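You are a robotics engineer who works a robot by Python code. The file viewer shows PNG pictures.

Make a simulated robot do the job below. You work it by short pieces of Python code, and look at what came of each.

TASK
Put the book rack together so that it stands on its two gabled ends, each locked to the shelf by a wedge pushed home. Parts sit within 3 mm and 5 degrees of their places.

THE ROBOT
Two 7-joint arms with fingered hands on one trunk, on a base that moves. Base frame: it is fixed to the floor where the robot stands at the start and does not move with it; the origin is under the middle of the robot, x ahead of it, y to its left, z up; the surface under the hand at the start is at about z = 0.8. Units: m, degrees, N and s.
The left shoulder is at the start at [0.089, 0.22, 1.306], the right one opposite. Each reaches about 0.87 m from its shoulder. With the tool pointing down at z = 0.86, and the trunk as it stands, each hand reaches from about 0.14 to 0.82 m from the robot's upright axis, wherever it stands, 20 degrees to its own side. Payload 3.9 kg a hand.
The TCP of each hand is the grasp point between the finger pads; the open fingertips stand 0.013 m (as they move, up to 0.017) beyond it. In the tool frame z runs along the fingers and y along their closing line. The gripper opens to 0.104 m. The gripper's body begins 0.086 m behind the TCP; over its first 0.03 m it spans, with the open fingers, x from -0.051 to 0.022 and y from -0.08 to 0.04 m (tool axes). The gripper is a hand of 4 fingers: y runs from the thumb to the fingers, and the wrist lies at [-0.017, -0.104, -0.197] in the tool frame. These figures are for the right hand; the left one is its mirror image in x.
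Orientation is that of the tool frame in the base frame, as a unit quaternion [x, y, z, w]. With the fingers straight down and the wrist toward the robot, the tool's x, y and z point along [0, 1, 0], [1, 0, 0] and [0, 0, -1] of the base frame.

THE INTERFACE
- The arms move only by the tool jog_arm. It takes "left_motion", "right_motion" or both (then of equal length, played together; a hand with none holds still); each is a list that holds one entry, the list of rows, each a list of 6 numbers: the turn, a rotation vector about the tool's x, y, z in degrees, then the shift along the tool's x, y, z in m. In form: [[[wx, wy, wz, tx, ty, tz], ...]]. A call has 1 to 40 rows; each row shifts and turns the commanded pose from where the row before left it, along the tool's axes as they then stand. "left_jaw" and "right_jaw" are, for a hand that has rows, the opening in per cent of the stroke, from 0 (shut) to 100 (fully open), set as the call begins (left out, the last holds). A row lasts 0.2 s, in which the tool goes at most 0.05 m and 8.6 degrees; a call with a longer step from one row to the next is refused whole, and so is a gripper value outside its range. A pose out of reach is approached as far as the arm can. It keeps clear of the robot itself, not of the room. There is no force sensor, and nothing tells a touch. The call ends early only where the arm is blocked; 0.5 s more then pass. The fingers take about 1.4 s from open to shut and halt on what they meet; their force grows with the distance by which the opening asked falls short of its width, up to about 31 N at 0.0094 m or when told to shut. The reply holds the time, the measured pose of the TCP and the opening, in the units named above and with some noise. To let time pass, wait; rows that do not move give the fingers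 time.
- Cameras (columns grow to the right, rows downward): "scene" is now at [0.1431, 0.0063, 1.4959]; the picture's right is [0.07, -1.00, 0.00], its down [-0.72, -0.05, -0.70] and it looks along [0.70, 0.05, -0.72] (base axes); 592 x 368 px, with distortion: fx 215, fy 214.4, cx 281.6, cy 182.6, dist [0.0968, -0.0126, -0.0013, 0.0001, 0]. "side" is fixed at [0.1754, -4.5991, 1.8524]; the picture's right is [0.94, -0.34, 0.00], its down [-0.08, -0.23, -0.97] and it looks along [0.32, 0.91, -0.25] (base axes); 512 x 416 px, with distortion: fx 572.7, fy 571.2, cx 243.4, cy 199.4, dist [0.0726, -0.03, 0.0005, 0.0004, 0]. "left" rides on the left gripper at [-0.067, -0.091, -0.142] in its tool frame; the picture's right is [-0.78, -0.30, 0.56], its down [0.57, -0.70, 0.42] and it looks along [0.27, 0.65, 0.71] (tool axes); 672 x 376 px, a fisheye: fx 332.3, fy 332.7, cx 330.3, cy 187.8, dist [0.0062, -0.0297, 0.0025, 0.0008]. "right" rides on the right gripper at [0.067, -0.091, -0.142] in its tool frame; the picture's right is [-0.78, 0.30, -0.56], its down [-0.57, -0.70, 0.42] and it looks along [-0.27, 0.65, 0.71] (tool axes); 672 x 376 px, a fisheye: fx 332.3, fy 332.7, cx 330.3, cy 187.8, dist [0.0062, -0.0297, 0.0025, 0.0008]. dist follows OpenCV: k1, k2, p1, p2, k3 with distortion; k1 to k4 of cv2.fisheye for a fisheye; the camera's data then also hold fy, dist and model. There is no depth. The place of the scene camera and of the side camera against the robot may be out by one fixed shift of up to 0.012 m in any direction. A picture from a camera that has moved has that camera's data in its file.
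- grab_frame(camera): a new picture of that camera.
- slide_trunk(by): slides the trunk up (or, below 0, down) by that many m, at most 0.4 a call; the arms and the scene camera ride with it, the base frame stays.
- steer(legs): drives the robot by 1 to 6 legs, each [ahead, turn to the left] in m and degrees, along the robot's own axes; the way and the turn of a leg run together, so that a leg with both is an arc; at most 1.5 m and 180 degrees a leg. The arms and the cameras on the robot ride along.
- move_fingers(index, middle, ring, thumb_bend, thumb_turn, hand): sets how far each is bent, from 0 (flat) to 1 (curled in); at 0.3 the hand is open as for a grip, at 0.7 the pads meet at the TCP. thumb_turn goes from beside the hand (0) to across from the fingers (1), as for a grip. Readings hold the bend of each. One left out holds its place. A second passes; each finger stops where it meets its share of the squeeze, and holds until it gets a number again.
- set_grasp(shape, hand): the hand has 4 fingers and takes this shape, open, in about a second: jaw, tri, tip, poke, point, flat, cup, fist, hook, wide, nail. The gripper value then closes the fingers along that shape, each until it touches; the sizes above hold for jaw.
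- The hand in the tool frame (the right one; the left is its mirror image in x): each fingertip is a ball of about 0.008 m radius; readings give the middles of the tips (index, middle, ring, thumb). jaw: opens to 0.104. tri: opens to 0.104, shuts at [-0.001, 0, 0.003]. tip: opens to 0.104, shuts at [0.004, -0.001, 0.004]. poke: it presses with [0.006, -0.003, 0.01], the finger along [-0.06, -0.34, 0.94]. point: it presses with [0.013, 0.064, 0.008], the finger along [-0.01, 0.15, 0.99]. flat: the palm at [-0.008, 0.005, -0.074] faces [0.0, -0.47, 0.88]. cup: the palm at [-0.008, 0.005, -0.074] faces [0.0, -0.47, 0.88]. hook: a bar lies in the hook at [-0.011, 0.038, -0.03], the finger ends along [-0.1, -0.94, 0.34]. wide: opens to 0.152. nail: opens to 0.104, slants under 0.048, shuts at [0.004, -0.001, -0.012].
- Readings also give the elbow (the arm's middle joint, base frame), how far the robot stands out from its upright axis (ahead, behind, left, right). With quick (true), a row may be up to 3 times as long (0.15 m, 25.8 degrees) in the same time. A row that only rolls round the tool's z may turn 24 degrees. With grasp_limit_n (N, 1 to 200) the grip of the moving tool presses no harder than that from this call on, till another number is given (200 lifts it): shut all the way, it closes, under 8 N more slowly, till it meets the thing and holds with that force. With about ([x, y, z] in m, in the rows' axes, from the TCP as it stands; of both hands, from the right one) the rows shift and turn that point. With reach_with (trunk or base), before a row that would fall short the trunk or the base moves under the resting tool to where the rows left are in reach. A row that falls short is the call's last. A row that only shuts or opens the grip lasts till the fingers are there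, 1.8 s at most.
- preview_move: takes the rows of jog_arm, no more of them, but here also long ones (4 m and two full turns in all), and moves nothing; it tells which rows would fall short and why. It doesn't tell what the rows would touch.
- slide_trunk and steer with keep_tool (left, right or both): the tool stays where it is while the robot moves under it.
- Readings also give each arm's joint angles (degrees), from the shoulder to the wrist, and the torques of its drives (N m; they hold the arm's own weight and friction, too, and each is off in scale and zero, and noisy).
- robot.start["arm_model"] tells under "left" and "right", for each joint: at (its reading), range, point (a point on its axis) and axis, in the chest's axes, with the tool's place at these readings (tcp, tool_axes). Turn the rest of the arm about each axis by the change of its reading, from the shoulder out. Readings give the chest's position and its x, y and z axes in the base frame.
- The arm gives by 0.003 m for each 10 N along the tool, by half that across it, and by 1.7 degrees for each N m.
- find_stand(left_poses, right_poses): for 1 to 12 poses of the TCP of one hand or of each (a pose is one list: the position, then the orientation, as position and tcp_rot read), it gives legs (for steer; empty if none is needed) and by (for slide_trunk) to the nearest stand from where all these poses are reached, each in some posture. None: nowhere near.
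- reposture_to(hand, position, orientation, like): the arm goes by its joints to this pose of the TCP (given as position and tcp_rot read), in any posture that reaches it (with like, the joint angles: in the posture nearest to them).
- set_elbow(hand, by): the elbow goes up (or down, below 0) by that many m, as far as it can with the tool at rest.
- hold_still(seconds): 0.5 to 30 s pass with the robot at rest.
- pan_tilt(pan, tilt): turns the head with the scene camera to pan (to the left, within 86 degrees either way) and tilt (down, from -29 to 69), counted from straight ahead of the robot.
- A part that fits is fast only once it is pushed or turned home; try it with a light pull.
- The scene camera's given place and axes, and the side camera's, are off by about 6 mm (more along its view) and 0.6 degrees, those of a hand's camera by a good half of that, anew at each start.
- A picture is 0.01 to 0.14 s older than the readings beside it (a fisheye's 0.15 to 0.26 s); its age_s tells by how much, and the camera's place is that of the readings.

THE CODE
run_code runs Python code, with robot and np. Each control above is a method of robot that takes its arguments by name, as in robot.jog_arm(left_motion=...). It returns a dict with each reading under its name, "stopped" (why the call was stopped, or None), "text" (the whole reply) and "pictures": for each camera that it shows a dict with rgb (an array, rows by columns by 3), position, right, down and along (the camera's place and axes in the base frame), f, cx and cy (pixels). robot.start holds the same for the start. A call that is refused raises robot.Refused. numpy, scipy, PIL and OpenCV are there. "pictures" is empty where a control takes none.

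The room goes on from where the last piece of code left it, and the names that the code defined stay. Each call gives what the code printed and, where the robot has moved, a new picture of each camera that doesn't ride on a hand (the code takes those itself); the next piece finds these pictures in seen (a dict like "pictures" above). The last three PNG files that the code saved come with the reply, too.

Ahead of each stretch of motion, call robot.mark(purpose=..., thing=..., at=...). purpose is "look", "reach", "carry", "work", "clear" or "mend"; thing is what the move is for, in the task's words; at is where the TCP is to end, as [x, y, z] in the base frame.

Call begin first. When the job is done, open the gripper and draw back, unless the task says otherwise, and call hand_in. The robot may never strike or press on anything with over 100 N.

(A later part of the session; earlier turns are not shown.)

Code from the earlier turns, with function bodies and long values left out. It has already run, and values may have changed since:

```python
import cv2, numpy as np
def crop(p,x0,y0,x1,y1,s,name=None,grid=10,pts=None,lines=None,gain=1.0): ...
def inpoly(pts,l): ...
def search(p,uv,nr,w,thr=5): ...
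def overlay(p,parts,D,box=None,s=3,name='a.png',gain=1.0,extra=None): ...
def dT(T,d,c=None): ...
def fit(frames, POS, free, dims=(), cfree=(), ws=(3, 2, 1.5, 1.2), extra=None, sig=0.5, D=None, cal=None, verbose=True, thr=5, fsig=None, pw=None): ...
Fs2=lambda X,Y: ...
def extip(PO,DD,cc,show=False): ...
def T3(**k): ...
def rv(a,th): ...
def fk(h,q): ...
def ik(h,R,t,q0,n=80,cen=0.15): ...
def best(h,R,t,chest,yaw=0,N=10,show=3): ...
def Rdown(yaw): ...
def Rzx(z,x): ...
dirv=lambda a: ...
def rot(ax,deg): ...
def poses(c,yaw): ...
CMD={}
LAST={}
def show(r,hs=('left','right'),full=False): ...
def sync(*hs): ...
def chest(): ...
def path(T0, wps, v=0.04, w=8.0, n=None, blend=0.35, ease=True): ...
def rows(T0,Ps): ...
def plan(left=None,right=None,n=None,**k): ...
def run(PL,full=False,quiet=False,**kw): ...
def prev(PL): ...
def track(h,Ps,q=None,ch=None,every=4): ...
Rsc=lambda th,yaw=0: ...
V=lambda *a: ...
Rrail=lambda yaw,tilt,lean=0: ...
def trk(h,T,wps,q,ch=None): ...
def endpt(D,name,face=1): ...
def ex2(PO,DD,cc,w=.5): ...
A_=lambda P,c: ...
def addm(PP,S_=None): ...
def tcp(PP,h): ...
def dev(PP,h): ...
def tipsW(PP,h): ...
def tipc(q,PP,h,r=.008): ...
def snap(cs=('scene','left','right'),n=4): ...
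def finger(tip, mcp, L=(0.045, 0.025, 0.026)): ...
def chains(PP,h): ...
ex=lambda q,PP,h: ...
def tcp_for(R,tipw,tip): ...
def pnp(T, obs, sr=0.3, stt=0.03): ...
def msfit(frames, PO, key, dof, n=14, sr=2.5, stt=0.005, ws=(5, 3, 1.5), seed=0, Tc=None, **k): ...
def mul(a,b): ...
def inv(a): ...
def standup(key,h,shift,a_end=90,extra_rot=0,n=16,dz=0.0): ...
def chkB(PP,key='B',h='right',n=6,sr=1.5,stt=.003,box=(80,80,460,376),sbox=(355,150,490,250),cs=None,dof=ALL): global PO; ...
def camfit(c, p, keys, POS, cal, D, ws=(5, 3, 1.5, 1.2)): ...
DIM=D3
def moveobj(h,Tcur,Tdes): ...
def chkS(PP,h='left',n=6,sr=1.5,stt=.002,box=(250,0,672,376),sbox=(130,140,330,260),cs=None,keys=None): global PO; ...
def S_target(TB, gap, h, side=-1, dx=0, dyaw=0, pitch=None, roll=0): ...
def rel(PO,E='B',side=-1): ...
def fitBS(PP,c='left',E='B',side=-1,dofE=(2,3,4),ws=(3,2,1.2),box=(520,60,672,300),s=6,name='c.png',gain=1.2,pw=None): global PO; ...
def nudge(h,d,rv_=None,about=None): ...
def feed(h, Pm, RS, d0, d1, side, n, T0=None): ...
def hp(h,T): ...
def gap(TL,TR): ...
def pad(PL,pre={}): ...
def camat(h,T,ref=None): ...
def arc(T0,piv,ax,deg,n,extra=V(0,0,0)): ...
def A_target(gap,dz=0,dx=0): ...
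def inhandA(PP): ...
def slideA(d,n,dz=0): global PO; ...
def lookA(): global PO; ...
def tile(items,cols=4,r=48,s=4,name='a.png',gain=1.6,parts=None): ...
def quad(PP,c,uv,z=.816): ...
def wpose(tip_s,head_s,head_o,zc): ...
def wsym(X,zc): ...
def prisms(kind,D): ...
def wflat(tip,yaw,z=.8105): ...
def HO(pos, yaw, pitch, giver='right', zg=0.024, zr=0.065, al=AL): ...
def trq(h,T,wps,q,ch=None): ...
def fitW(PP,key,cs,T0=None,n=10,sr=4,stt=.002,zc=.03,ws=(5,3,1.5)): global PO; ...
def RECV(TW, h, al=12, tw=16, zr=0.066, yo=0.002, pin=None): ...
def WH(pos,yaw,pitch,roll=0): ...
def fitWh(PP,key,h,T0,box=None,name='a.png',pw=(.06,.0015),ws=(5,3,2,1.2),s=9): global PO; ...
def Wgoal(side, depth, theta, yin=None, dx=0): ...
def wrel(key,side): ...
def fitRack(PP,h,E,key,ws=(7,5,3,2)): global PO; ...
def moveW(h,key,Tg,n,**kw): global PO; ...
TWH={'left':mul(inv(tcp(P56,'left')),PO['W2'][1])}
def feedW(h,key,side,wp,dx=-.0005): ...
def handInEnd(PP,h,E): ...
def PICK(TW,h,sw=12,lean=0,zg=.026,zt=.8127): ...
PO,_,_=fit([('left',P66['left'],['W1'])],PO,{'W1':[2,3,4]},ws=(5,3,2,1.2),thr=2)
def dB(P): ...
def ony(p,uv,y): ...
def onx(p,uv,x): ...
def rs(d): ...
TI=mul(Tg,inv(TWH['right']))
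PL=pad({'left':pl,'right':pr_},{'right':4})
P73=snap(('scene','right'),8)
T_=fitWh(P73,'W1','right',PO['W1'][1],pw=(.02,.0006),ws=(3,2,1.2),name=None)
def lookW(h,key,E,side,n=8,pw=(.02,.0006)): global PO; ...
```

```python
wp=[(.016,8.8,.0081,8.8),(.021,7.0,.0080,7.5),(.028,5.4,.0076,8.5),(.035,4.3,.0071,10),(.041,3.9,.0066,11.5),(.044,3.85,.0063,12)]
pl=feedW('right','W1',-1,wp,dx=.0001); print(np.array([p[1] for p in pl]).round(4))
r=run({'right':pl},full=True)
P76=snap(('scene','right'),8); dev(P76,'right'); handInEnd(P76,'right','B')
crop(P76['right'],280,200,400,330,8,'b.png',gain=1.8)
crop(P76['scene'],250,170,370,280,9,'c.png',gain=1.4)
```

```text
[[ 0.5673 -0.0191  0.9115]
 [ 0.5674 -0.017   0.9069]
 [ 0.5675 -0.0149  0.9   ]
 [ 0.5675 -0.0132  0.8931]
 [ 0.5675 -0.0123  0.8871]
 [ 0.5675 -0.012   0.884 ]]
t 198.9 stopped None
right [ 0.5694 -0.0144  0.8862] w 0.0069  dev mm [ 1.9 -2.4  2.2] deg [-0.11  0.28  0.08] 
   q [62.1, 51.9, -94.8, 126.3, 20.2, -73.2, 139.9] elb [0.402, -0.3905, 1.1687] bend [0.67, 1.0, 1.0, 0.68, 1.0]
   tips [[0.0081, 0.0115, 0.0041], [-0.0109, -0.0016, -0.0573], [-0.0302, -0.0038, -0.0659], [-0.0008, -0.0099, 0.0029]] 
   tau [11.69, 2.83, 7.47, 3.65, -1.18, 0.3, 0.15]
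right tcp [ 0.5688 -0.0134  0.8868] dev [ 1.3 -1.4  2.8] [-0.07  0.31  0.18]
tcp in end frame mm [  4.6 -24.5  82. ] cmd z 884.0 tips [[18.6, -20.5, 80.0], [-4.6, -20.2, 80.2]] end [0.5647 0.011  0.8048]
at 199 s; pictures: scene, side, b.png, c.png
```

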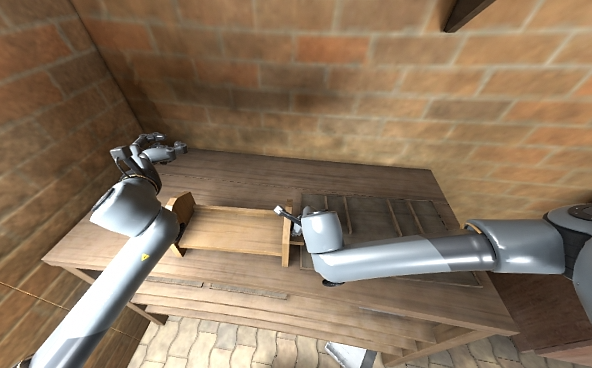

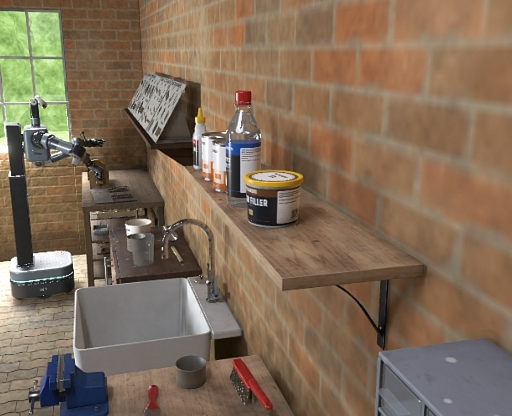

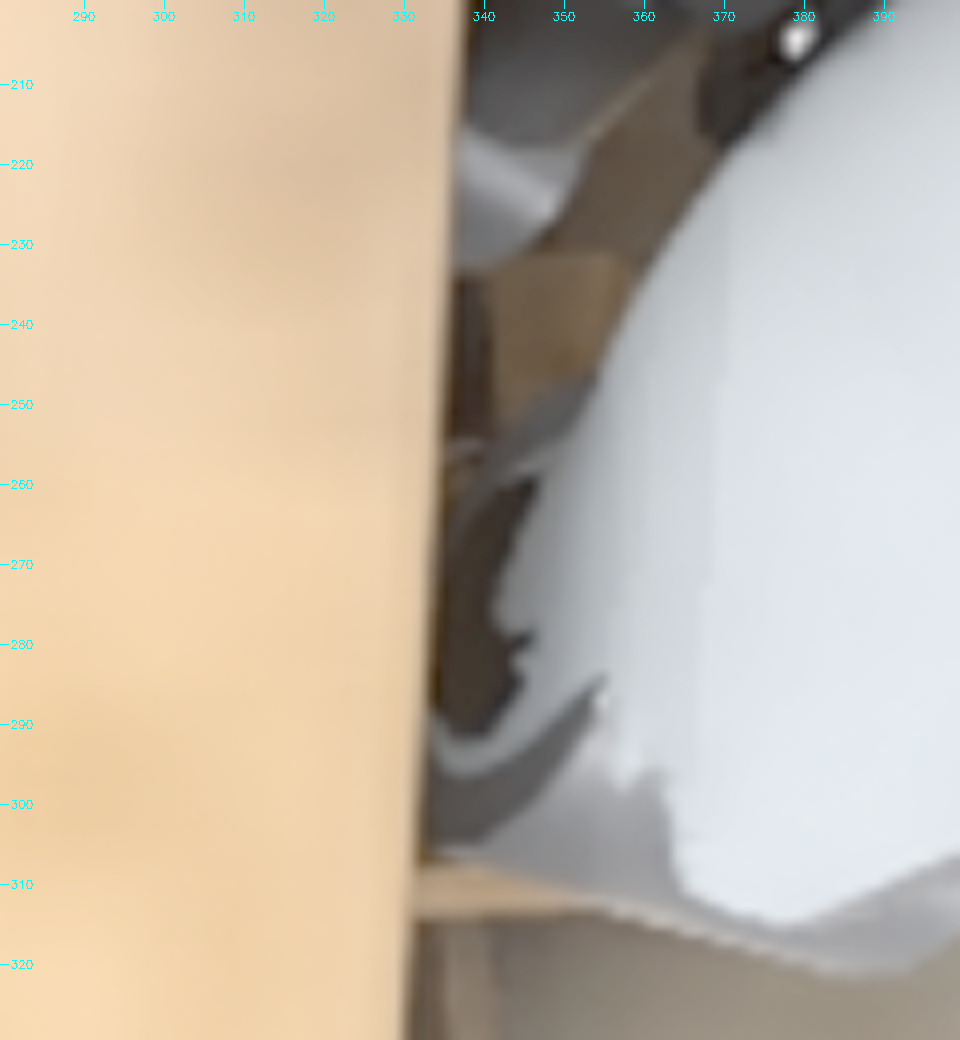

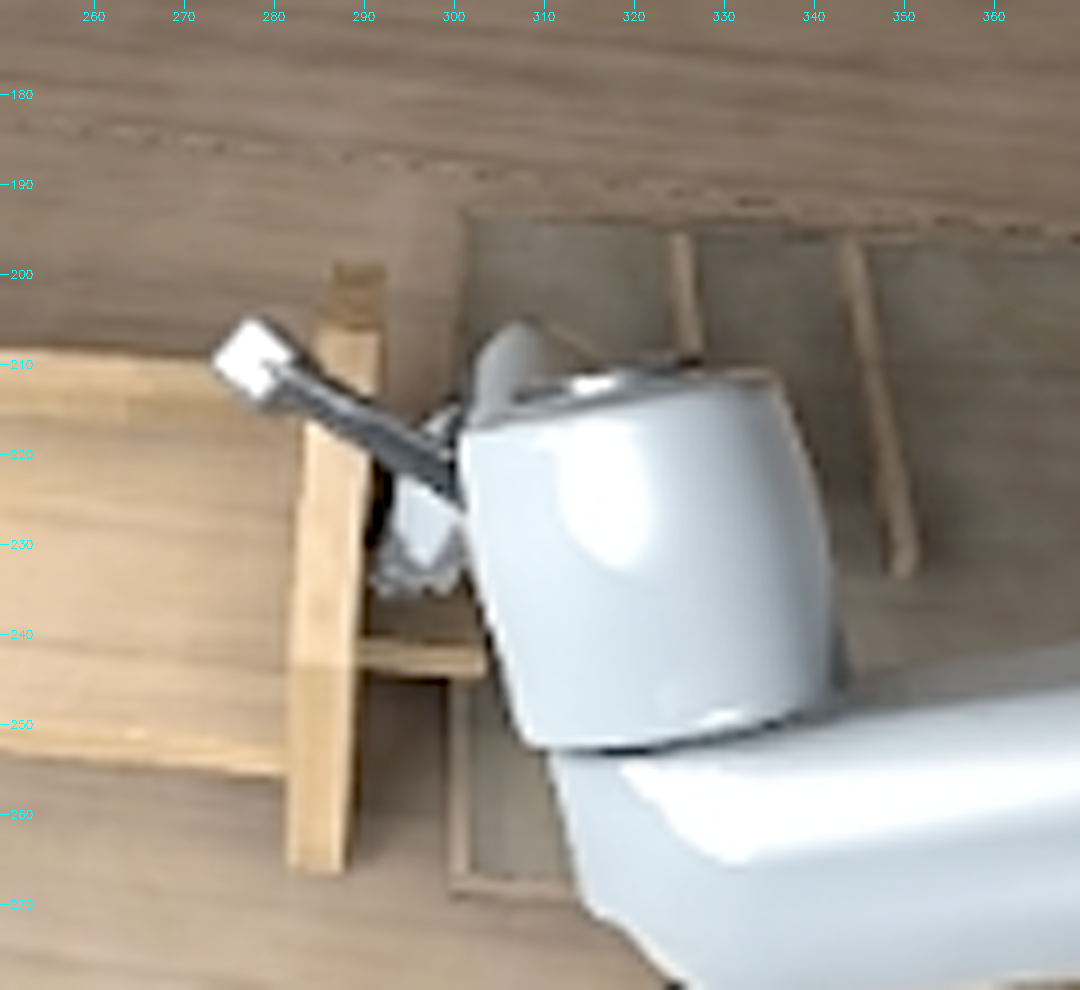

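```python
robot.mark(purpose='work',thing='wedge',at=[0.5675,-0.012,0.874])
print(CMD['right'])
r=run(plan(right=[nudge('right',V(0,0,-.008))],n=3),right_jaw=0,grasp_limit_n=200)
```

```text
(array([[ 0.4397,  0.8958,  0.0656],
       [ 0.8166, -0.4291,  0.3862],
       [ 0.3741, -0.1162, -0.9201]]), array([ 0.5675, -0.012 ,  0.884 ]))
t 199.7 stopped None
right [ 0.5691 -0.0125  0.8792] w 0.0058  dev mm [ 1.6 -0.5  3.2] deg [0.05 0.24 0.08] 
   q [61.3, 51.3, -95.1, 125.4, 19.1, -72.8, 140.2] elb [0.4021, -0.3905, 1.1624] bend [0.7, 1.0, 1.0, 0.68, 1.0]
at 200 s; pictures: scene, side
```

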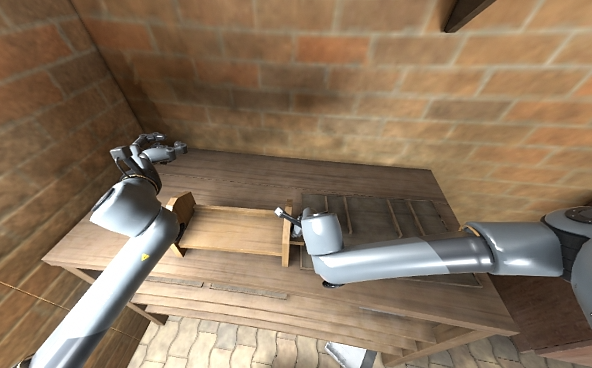

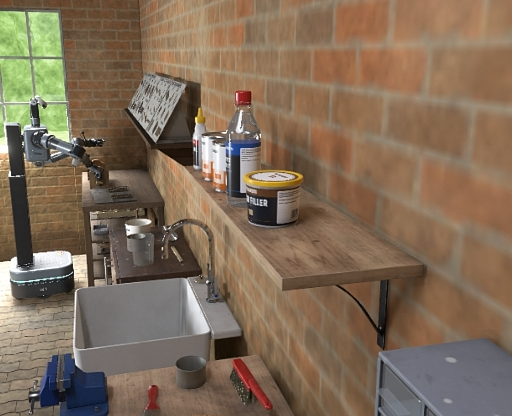

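```python
import inspect
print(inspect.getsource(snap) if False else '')
P77=snap(['right'],1)
print(LAST['right'].keys() if 'right' in LAST else LAST.keys())
r=run(plan(right=[nudge('right',V(0,0,-.006))],n=3),right_jaw=0,grasp_limit_n=200,full=True)
P78=snap(['right'],1)
from PIL import Image
Image.fromarray(np.vstack([A_(P77,'right')['rgb'],A_(P78,'right')['rgb']]).astype(np.uint8)).resize((1008,1128),Image.LANCZOS).save('cmp.png')
```

```text
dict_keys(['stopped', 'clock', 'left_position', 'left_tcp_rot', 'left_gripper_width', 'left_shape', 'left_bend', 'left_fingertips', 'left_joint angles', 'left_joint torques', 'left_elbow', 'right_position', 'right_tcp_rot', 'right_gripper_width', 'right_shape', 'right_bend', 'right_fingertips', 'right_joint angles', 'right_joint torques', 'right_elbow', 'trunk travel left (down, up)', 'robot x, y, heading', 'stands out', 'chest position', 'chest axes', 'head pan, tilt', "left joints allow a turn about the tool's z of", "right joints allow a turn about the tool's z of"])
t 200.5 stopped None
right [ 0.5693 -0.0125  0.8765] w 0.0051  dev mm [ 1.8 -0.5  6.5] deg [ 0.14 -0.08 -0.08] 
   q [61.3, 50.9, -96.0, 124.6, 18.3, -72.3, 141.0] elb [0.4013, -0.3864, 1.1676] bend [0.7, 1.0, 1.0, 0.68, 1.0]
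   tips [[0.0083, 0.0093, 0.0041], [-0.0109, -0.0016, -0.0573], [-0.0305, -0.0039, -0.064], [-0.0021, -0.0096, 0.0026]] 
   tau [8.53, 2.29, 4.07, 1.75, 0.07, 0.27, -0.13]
at 201 s; pictures: scene, side, cmp.png
```

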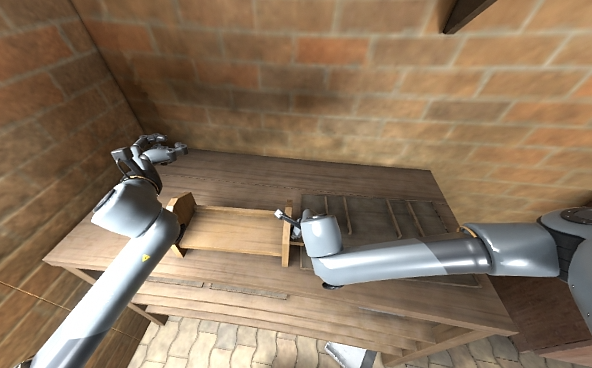

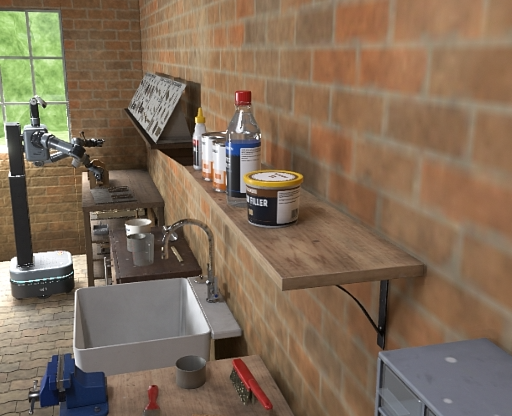

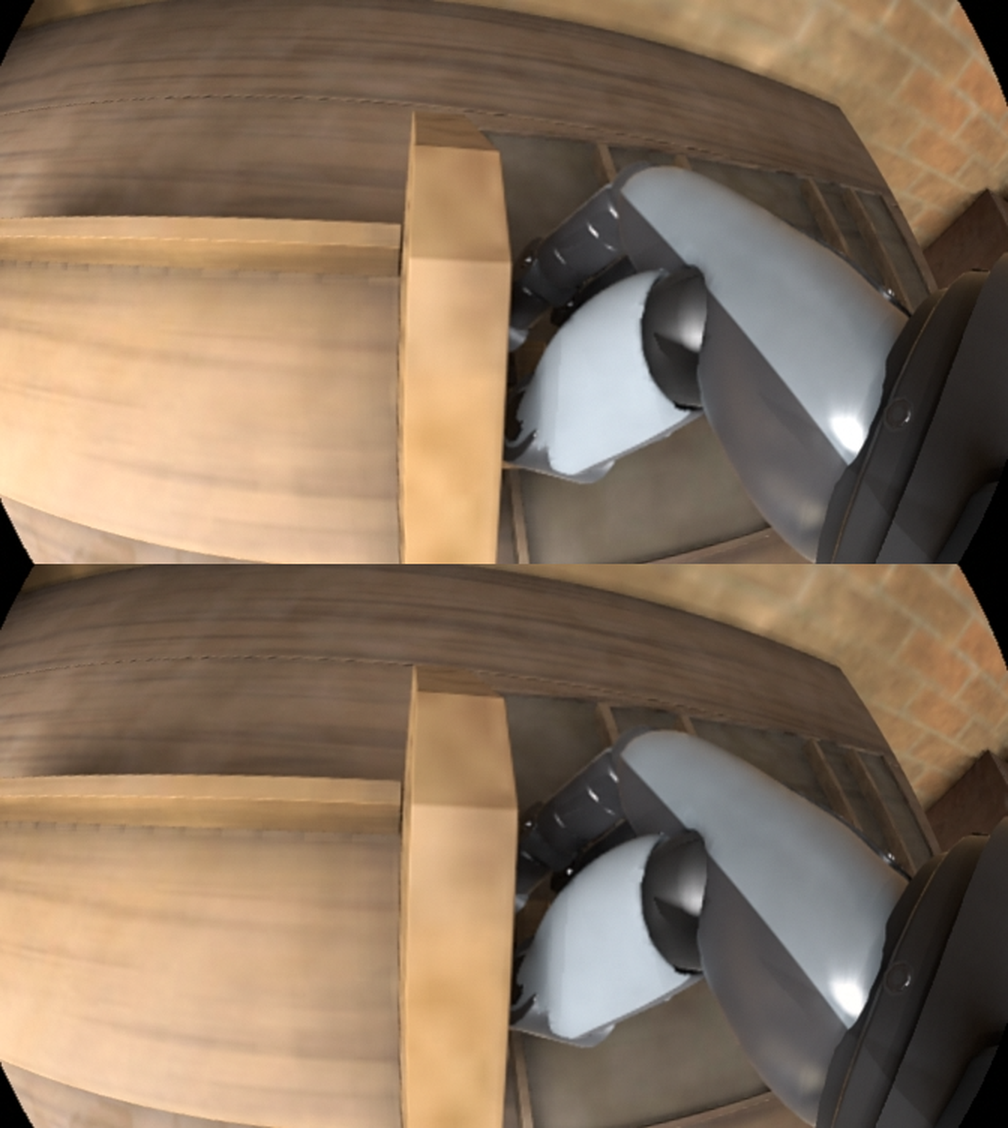

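```python
r=run(plan(right=[nudge('right',V(0,0,-.005))],n=3),right_jaw=0,grasp_limit_n=200,full=True)
P79=snap(['right'],1)
Image.fromarray(np.vstack([A_(P78,'right')['rgb'],A_(P79,'right')['rgb']]).astype(np.uint8)).resize((1008,1128),Image.LANCZOS).save('cmp.png')
```

```text
t 201.4 stopped None
right [ 0.5692 -0.0124  0.8741] w 0.0054  dev mm [ 1.7 -0.4  9.1] deg [ 0.4  -0.1   0.09] 
   q [60.9, 50.8, -96.0, 124.2, 17.7, -71.9, 141.0] elb [0.4029, -0.3858, 1.1623] bend [0.7, 1.0, 1.0, 0.68, 1.0]
   tips [[0.0083, 0.0093, 0.0041], [-0.0109, -0.0016, -0.0573], [-0.0305, -0.0039, -0.064], [-0.0021, -0.0096, 0.0026]] 
   tau [7.45, 2.86, 2.15, 1.59, 0.9, 0.2, -0.32]
at 201 s; pictures: scene, side, cmp.png
```

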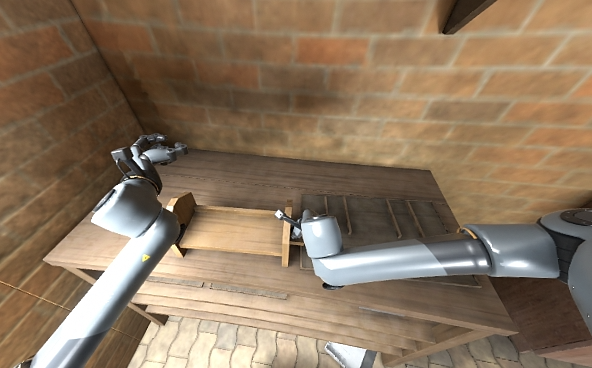

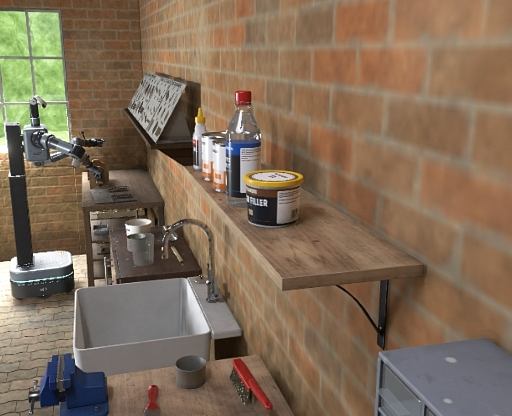

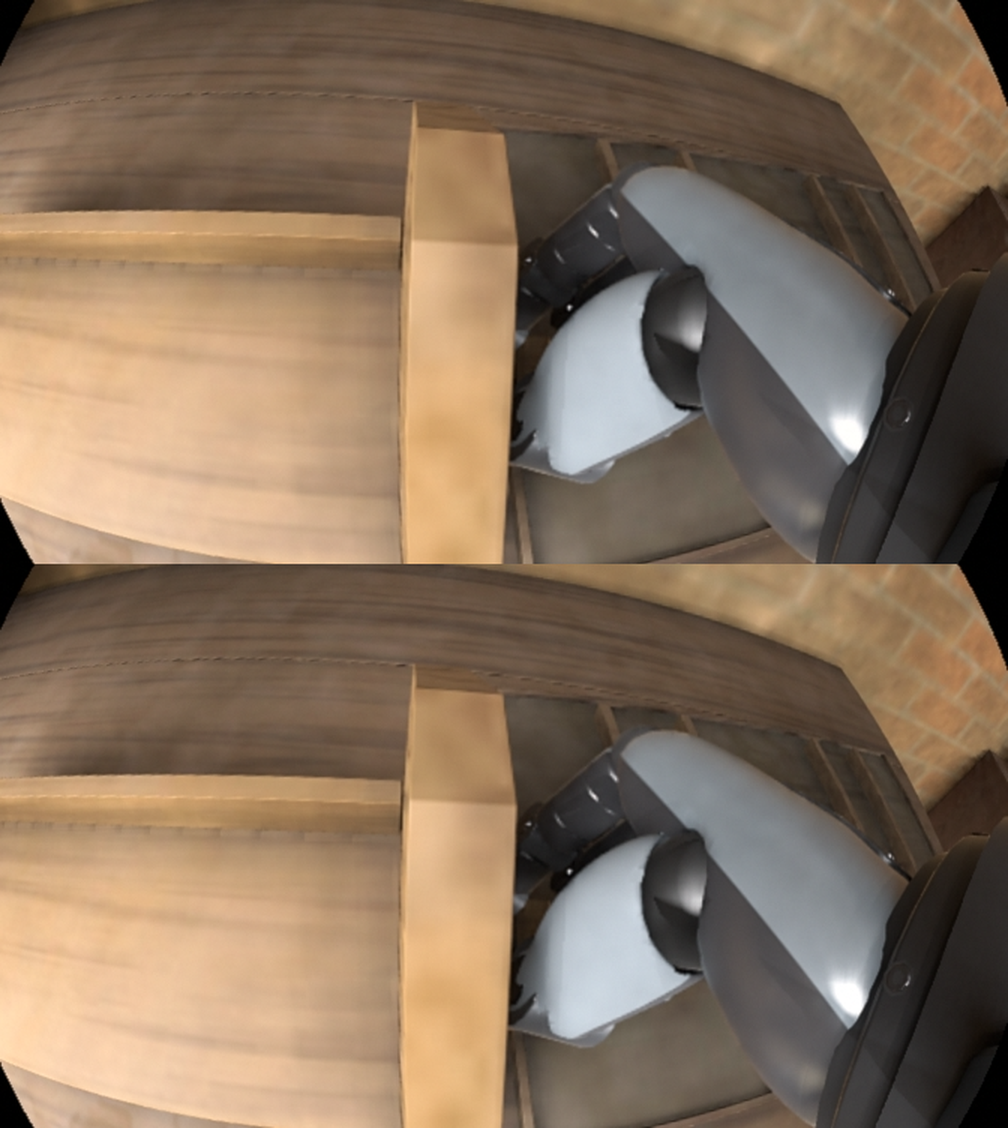

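```python
r=run(plan(right=[nudge('right',V(0,0,-.0035))],n=3),right_jaw=0,grasp_limit_n=200,full=True)
P80=snap(['right'],1)
zs=[]
for i in range(6):
    g=robot.grab_frame(camera='right'); zs.append(g['pictures']['right']['position'])
print(np.round(np.mean(zs,0),4), np.round(np.std(zs,0),4))
for P in (P77,P78,P79,P80): print(np.round(A_(P,'right')['position'],4))
Image.fromarray(np.vstack([A_(P79,'right')['rgb'],A_(P80,'right')['rgb']]).astype(np.uint8)).resize((1008,1128),Image.LANCZOS).save('cmp.png')
```

```text
t 202.5 stopped None
right [ 0.5683 -0.0113  0.8754] w 0.0053  dev mm [ 0.8  0.7 13.9] deg [ 0.53 -0.27 -0.04] 
   q [60.7, 50.7, -95.9, 124.0, 17.6, -71.8, 141.1] elb [0.3999, -0.3866, 1.1599] bend [0.7, 1.0, 1.0, 0.68, 1.0]
   tips [[0.0083, 0.0093, 0.0041], [-0.0109, -0.0016, -0.0573], [-0.0305, -0.0039, -0.064], [-0.0023, -0.0091, 0.0016]] 
   tau [4.48, 2.42, -0.35, -0.03, 1.61, 0.22, -0.5]
[0.5071 0.0262 1.0413] [0. 0. 0.]
[0.5103 0.0234 1.0429]
[0.5101 0.0229 1.0394]
[0.5096 0.0232 1.0376]
[0.5097 0.0237 1.0375]
at 202 s; pictures: scene, side, cmp.png
```

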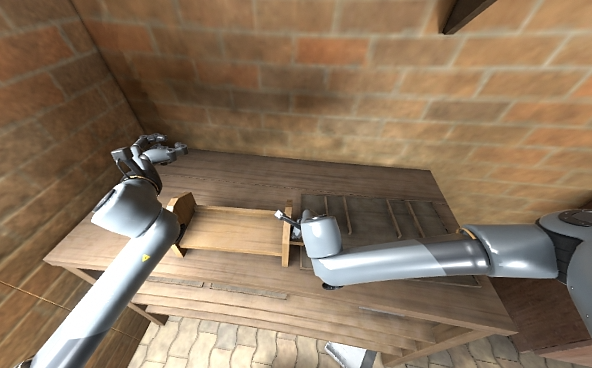

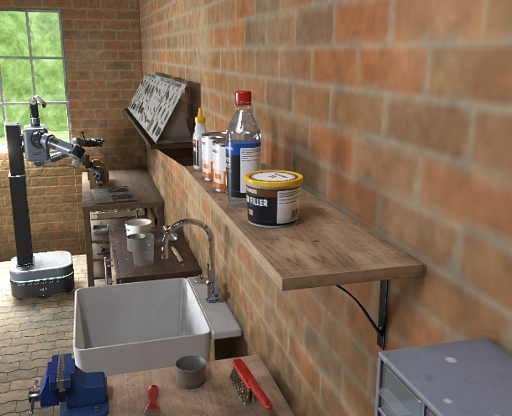

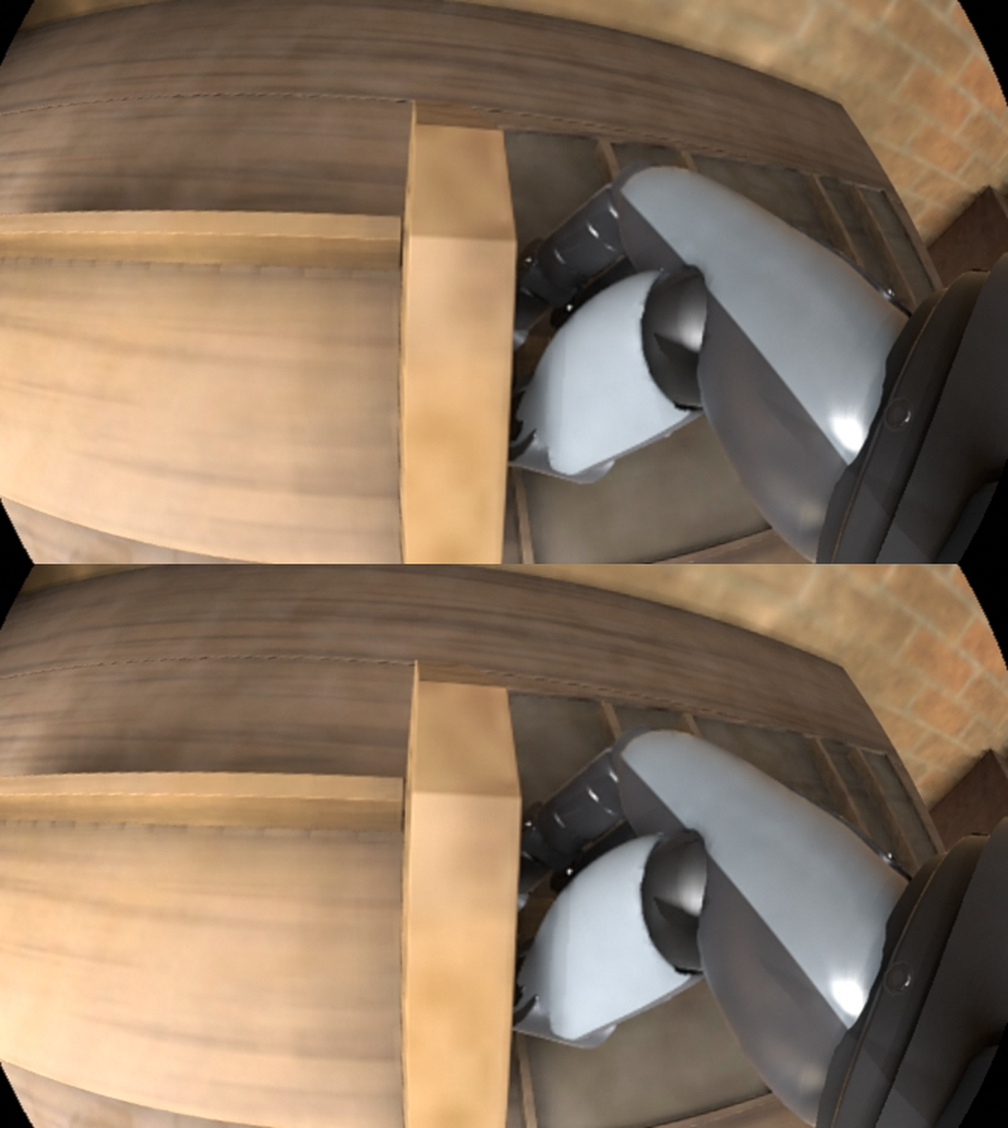

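```python
print(CMD['right'][1])
robot.mark(purpose='work',thing='wedge',at=[0.5675,-0.012,0.877])
r=run(plan(right=[nudge('right',V(0,0,0.877-CMD['right'][1][2]))],n=3),full=True)
P81=snap(['right'],1)
print(np.round(A_(P81,'right')['position'],4))
Image.fromarray(np.vstack([A_(P80,'right')['rgb'],A_(P81,'right')['rgb']]).astype(np.uint8)).resize((1008,1128),Image.LANCZOS).save('cmp.png')
```

```text
[ 0.5675 -0.012   0.8615]
t 203.4 stopped None
right [ 0.5687 -0.0119  0.8762] w 0.0051  dev mm [ 1.2  0.1 -0.8] deg [-0.06  0.52 -0.29] 
   q [60.9, 50.8, -95.4, 124.7, 18.8, -72.9, 140.6] elb [0.4002, -0.3873, 1.1626] bend [0.7, 1.0, 1.0, 0.68, 1.0]
   tips [[0.0083, 0.0093, 0.0041], [-0.0109, -0.0016, -0.0573], [-0.0305, -0.0039, -0.064], [-0.0033, -0.0093, 0.0025]] 
   tau [14.13, 4.62, 9.38, 4.31, -1.78, -0.51, -0.1]
[0.5114 0.0252 1.0385]
at 203 s; pictures: scene, side, cmp.png
```

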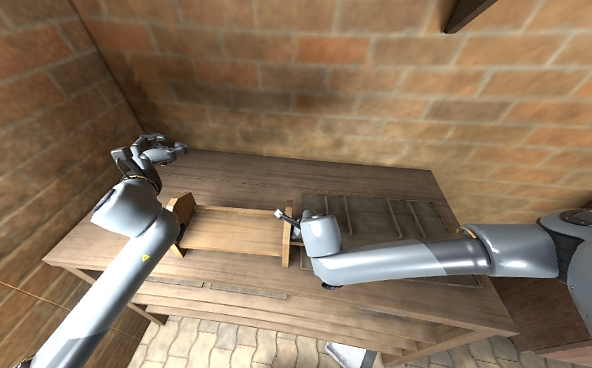

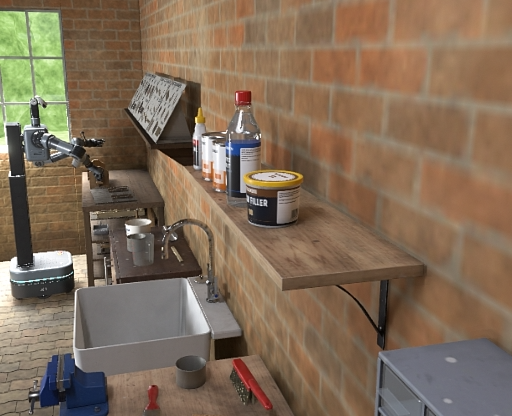

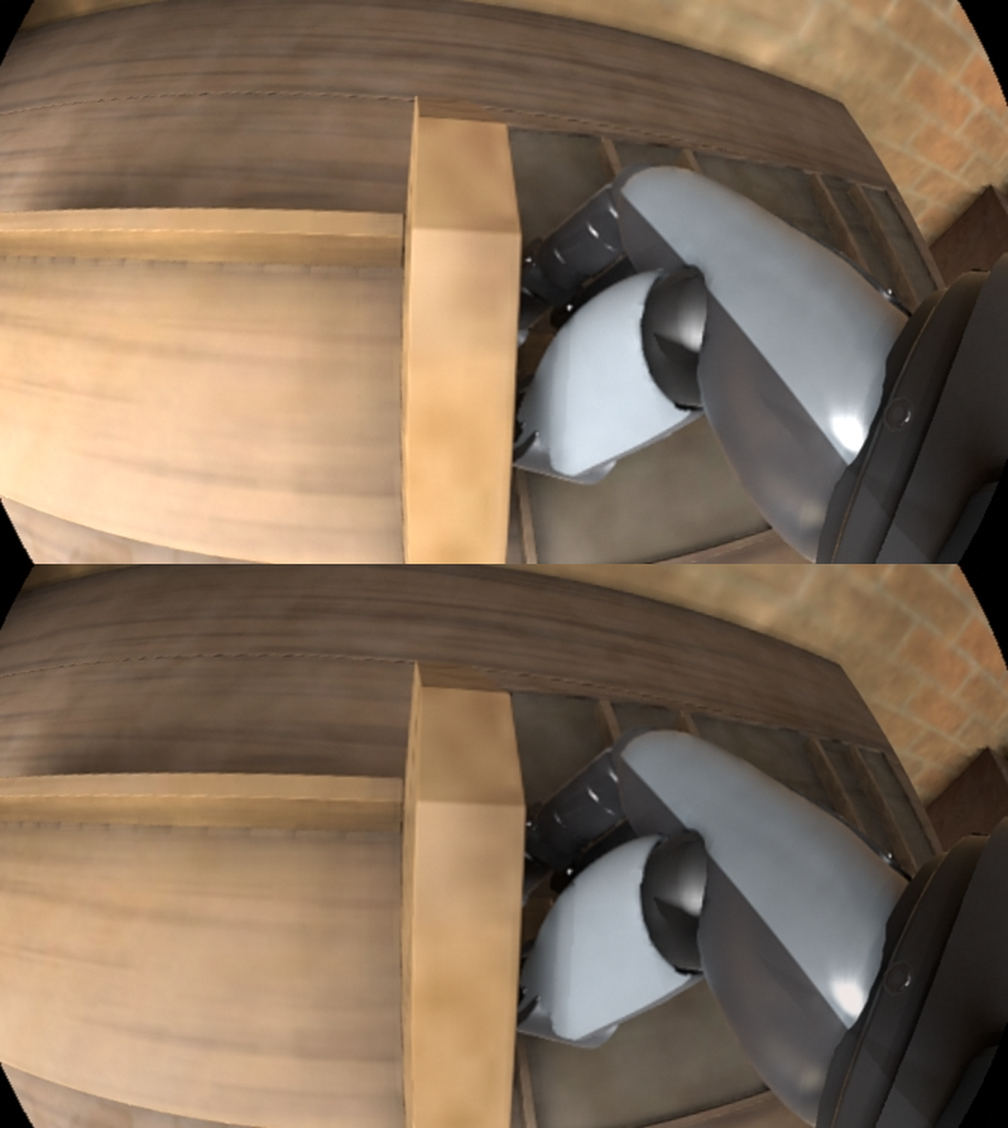

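```python
p0=CMD['right'][1].copy()
robot.mark(purpose='clear',thing='wedge',at=list(np.round(p0+V(0.005,-0.035,0.138),3)))
r=run(plan(right=[nudge('right',V(0,0,-.002))],n=3),right_jaw=20,full=True)
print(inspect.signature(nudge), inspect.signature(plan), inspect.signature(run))
```

```text
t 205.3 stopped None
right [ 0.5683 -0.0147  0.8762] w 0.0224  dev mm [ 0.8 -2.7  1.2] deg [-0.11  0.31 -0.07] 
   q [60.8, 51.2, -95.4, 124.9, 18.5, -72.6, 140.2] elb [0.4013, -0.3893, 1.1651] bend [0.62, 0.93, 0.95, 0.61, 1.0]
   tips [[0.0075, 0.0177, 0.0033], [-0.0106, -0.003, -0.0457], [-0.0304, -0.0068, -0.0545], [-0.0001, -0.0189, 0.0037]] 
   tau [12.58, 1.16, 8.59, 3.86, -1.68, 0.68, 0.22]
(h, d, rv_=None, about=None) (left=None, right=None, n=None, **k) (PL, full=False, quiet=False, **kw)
at 205 s; pictures: scene, side
```

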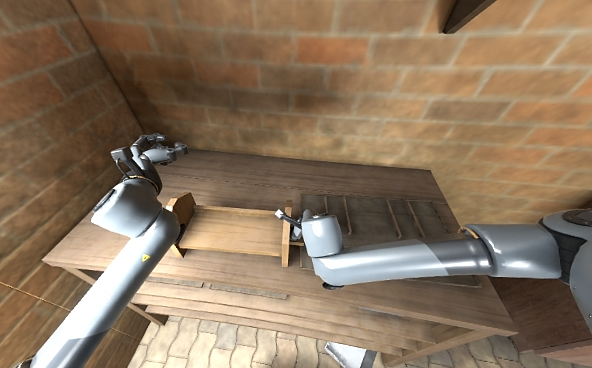

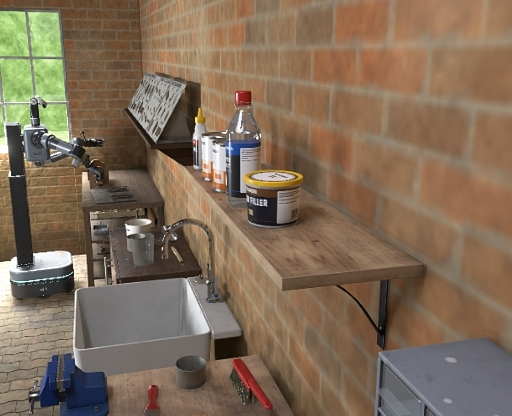

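```python
r=run(plan(right=[nudge('right',V(0,-.008,.03)),nudge('right',V(.005,-.040,.14))]),full=True)
P82=snap(['right','scene','left'],3)
crop(A_(P82,'right'),0,0,672,376,2,'r.png')
crop(A_(P82,'scene'),150,170,350,290,6,'s.png')
```

```text
t 207.0 stopped None
right [ 0.5742 -0.0514  1.0166] w 0.0235  dev mm [1.7 0.6 1.6] deg [-0.14  0.13  0.05] 
   q [71.4, 68.1, -83.7, 140.8, 39.4, -75.7, 132.2] elb [0.377, -0.4332, 1.2513] bend [0.62, 0.93, 0.95, 0.61, 1.0]
   tips [[0.0075, 0.0177, 0.0033], [-0.0106, -0.003, -0.0457], [-0.0304, -0.0068, -0.0545], [-0.0002, -0.0203, 0.0032]] 
   tau [11.76, 3.59, 7.94, 1.39, -1.51, 0.04, 0.1]
at 207 s; pictures: scene, side, r.png, s.png
```

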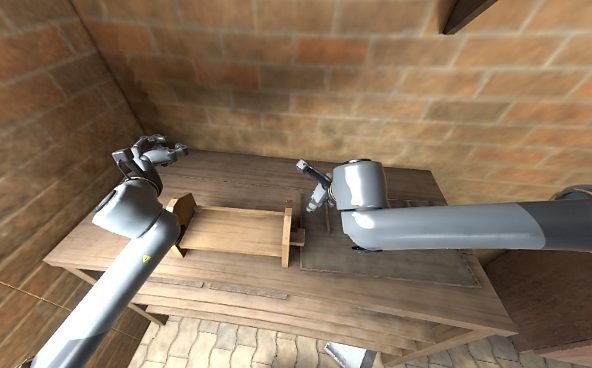

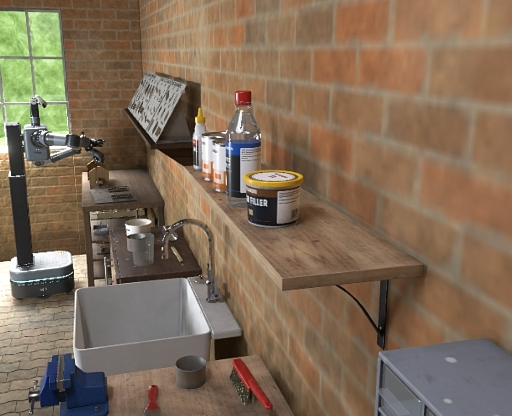

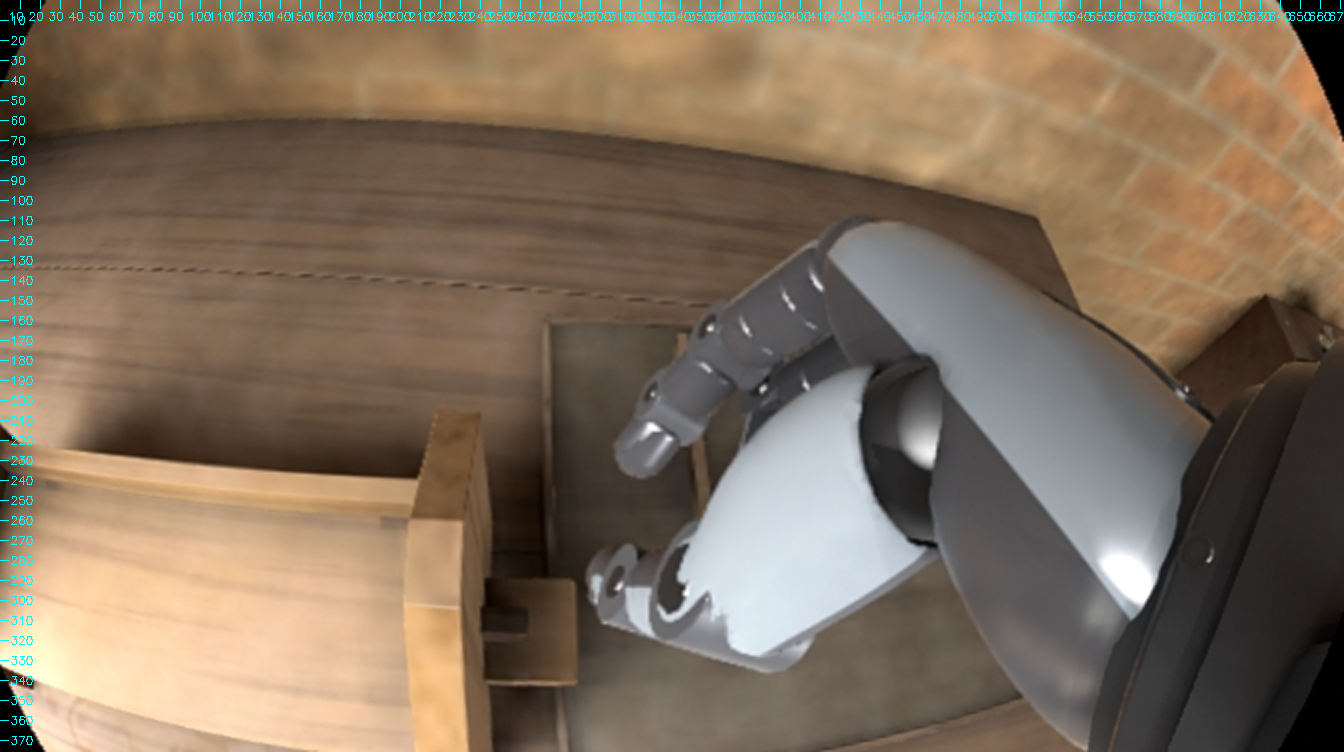

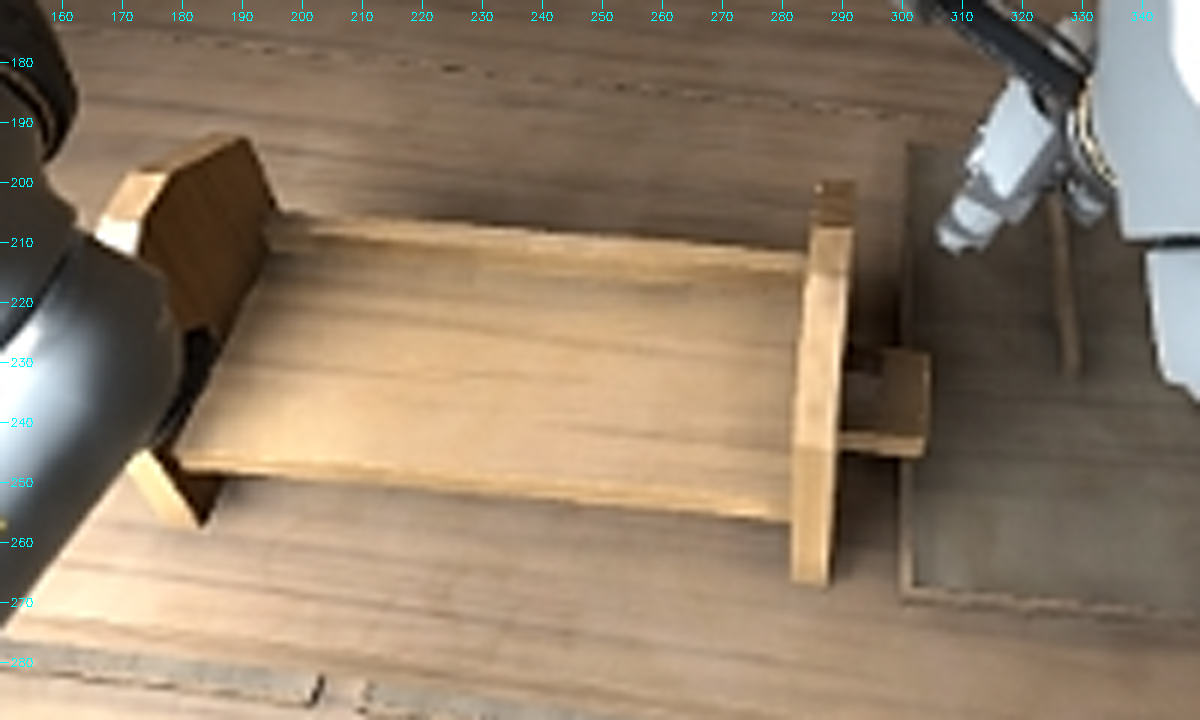

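```python
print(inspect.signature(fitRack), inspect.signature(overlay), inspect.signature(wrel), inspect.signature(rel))
print(DIM)
for k in PO: 
    try: print(k, np.round(PO[k][1],4))
    except Exception as e: print(k,e)
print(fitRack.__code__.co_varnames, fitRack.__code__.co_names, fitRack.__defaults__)
crop(A_(P82,'right'),180,195,320,376,6,'r.png',gain=1.5)
```

```text
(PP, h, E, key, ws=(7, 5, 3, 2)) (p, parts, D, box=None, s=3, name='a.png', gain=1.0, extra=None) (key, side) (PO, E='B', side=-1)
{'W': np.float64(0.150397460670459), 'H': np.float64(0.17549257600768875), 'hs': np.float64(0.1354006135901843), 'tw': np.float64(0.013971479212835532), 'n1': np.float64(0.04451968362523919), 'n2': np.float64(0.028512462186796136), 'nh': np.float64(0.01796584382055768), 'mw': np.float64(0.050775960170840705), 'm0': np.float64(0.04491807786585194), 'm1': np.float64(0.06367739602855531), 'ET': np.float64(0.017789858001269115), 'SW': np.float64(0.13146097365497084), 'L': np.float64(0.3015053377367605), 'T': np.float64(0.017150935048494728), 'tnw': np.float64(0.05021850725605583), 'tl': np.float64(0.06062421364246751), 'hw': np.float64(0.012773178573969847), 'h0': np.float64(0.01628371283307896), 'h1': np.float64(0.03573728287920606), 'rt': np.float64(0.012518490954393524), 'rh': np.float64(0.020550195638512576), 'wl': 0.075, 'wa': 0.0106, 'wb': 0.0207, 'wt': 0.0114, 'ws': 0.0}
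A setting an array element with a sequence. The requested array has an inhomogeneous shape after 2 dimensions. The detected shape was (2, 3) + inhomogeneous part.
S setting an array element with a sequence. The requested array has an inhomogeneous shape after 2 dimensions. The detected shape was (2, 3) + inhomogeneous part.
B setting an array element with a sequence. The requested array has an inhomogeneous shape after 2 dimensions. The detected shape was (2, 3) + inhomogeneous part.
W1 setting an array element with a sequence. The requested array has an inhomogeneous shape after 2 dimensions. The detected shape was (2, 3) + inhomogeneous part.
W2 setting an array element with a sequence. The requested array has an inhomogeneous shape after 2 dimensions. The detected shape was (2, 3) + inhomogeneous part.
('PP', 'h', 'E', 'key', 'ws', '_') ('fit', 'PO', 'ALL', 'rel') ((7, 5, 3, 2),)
at 207 s; pictures: r.png
```

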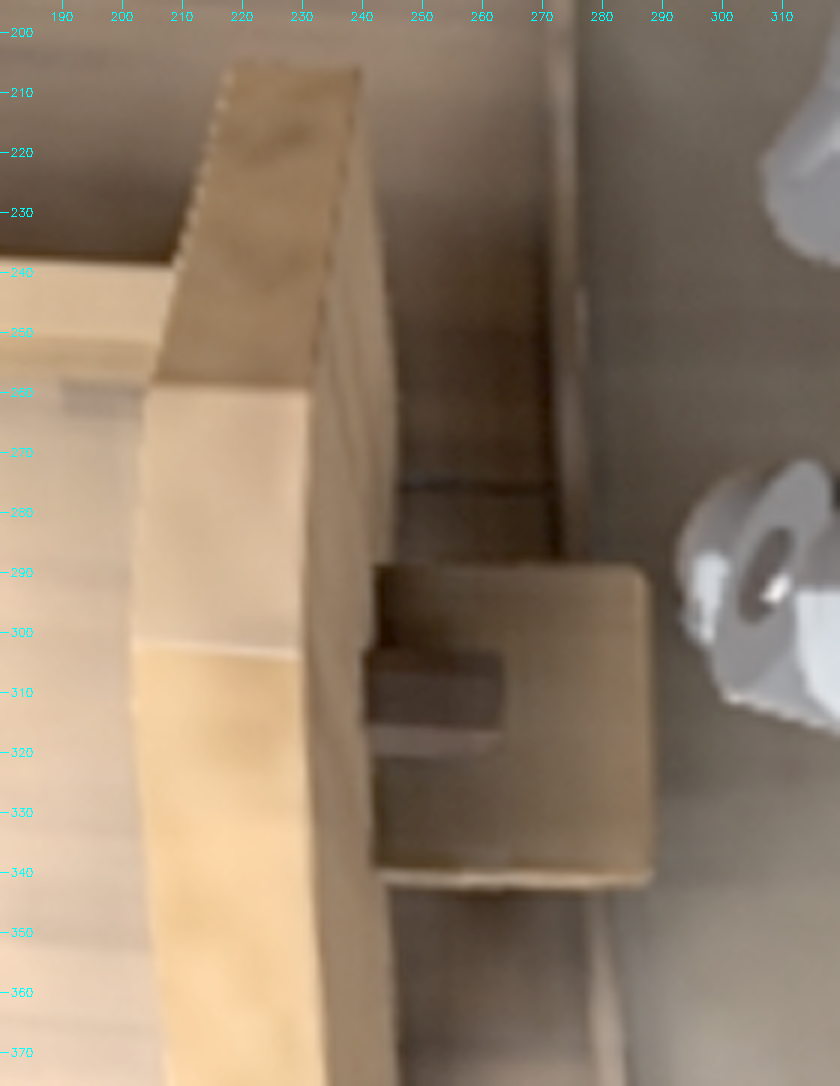

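```python
for k in PO: print(k, PO[k][0], np.round(PO[k][1][1],4))
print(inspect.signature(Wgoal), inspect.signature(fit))
g=Wgoal(-1,.052,3.85,.0053,0)
print(type(g), g)
import copy
POb=copy.deepcopy(PO)
```

```text
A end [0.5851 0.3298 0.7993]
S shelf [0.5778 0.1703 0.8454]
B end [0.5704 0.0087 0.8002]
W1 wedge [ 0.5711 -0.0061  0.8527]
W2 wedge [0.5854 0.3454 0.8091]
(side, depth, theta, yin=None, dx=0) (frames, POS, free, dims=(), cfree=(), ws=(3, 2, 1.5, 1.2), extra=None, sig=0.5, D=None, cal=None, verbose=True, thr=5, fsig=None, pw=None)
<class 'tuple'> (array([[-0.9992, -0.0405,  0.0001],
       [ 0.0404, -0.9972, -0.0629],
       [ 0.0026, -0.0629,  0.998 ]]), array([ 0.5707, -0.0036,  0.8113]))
at 207 s; pictures: none, as the robot has not moved
```

```python
PO['W1']=('wedge',g)
try:
    fitRack(P82,'right','B','W1')
except Exception as e:
    import traceback; traceback.print_exc()
for k in PO: print(k, PO[k][0], np.round(PO[k][1][1],4))
try: print(wrel('W1',-1))
except Exception as e: print(e)
overlay(A_(P82,'right'),[PO[k] for k in ('S','B','W1')],DIM,box=(150,195,320,376),s=6,name='o.png',gain=1.5)
```

```text
res [(0, 'B', 174, 0.22), (0, 'S', 198, 0.18), (0, 'W1', 9, 0.9)]
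B [0.5738 0.0101 0.7998] rot [-0.14  0.37 -2.21] sd [0.09 0.23 0.12 0.82 0.23 1.14]
S [0.58   0.1687 0.8461] rot [-0.22  0.17 -2.2 ] sd [0.22 0.27 0.07 0.2  0.27 0.58]
tip: dx -0.2  gap(lo-,lo+,hi-,hi+) [-61.7 -61.7 -61.7 -61.7] floor [2.  2.2] roof [-0.4 -0.6] rel rot [-0.07 -0.2   0.01]
A end [0.5851 0.3298 0.7993]
S shelf [0.58   0.1687 0.8461]
B end [0.5738 0.0101 0.7998]
W1 wedge [ 0.5707 -0.0036  0.8113]
W2 wedge [0.5854 0.3454 0.8091]
tip: dx -2.6  from shoulder-ET 3.8  from face 4.9  depth 52.6 | tilt out 3.8  tilt x -0.0  yaw -0.1
None
Traceback (most recent call last):
  File "code141", line 9, in <module>
    overlay(A_(P82,'right'),[PO[k] for k in ('S','B','W1')],DIM,box=(150,195,320,376),s=6,name='o.png',gain=1.5)
    ~~~~~~~^^^^^^^^^^^^^^^^^^^^^^^^^^^^^^^^^^^^^^^^^^^^^^^^^^^^^^^^^^^^^^^^^^^^^^^^^^^^^^^^^^^^^^^^^^^^^^^^^^^^^
  File "code8", line 92, in overlay
    for n in parts: pts+=list(samples(p,parts,n,D,step=2.0,ends=.3)[2])
                              ~~~~~~~^^^^^^^^^^^^^^^^^^^^^^^^^^^^^^
  File "code8", line 60, in samples
    kind,T=parts[name]; E=edges(kind,D)@T[0].T+T[1]
           ~~~~~^^^^^^
TypeError: list indices must be integers or slices, not tuple
at 207 s; pictures: none, as the robot has not moved
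```

```python
overlay(A_(P82,'right'),{k:PO[k] for k in ('S','B','W1')},DIM,box=(190,260,310,360),s=9,name='o.png',gain=1.5)
crop(A_(P82,'right'),190,260,310,360,9,'r.png',gain=2.0)
```

```text
at 207 s; pictures: o.png, r.png
```

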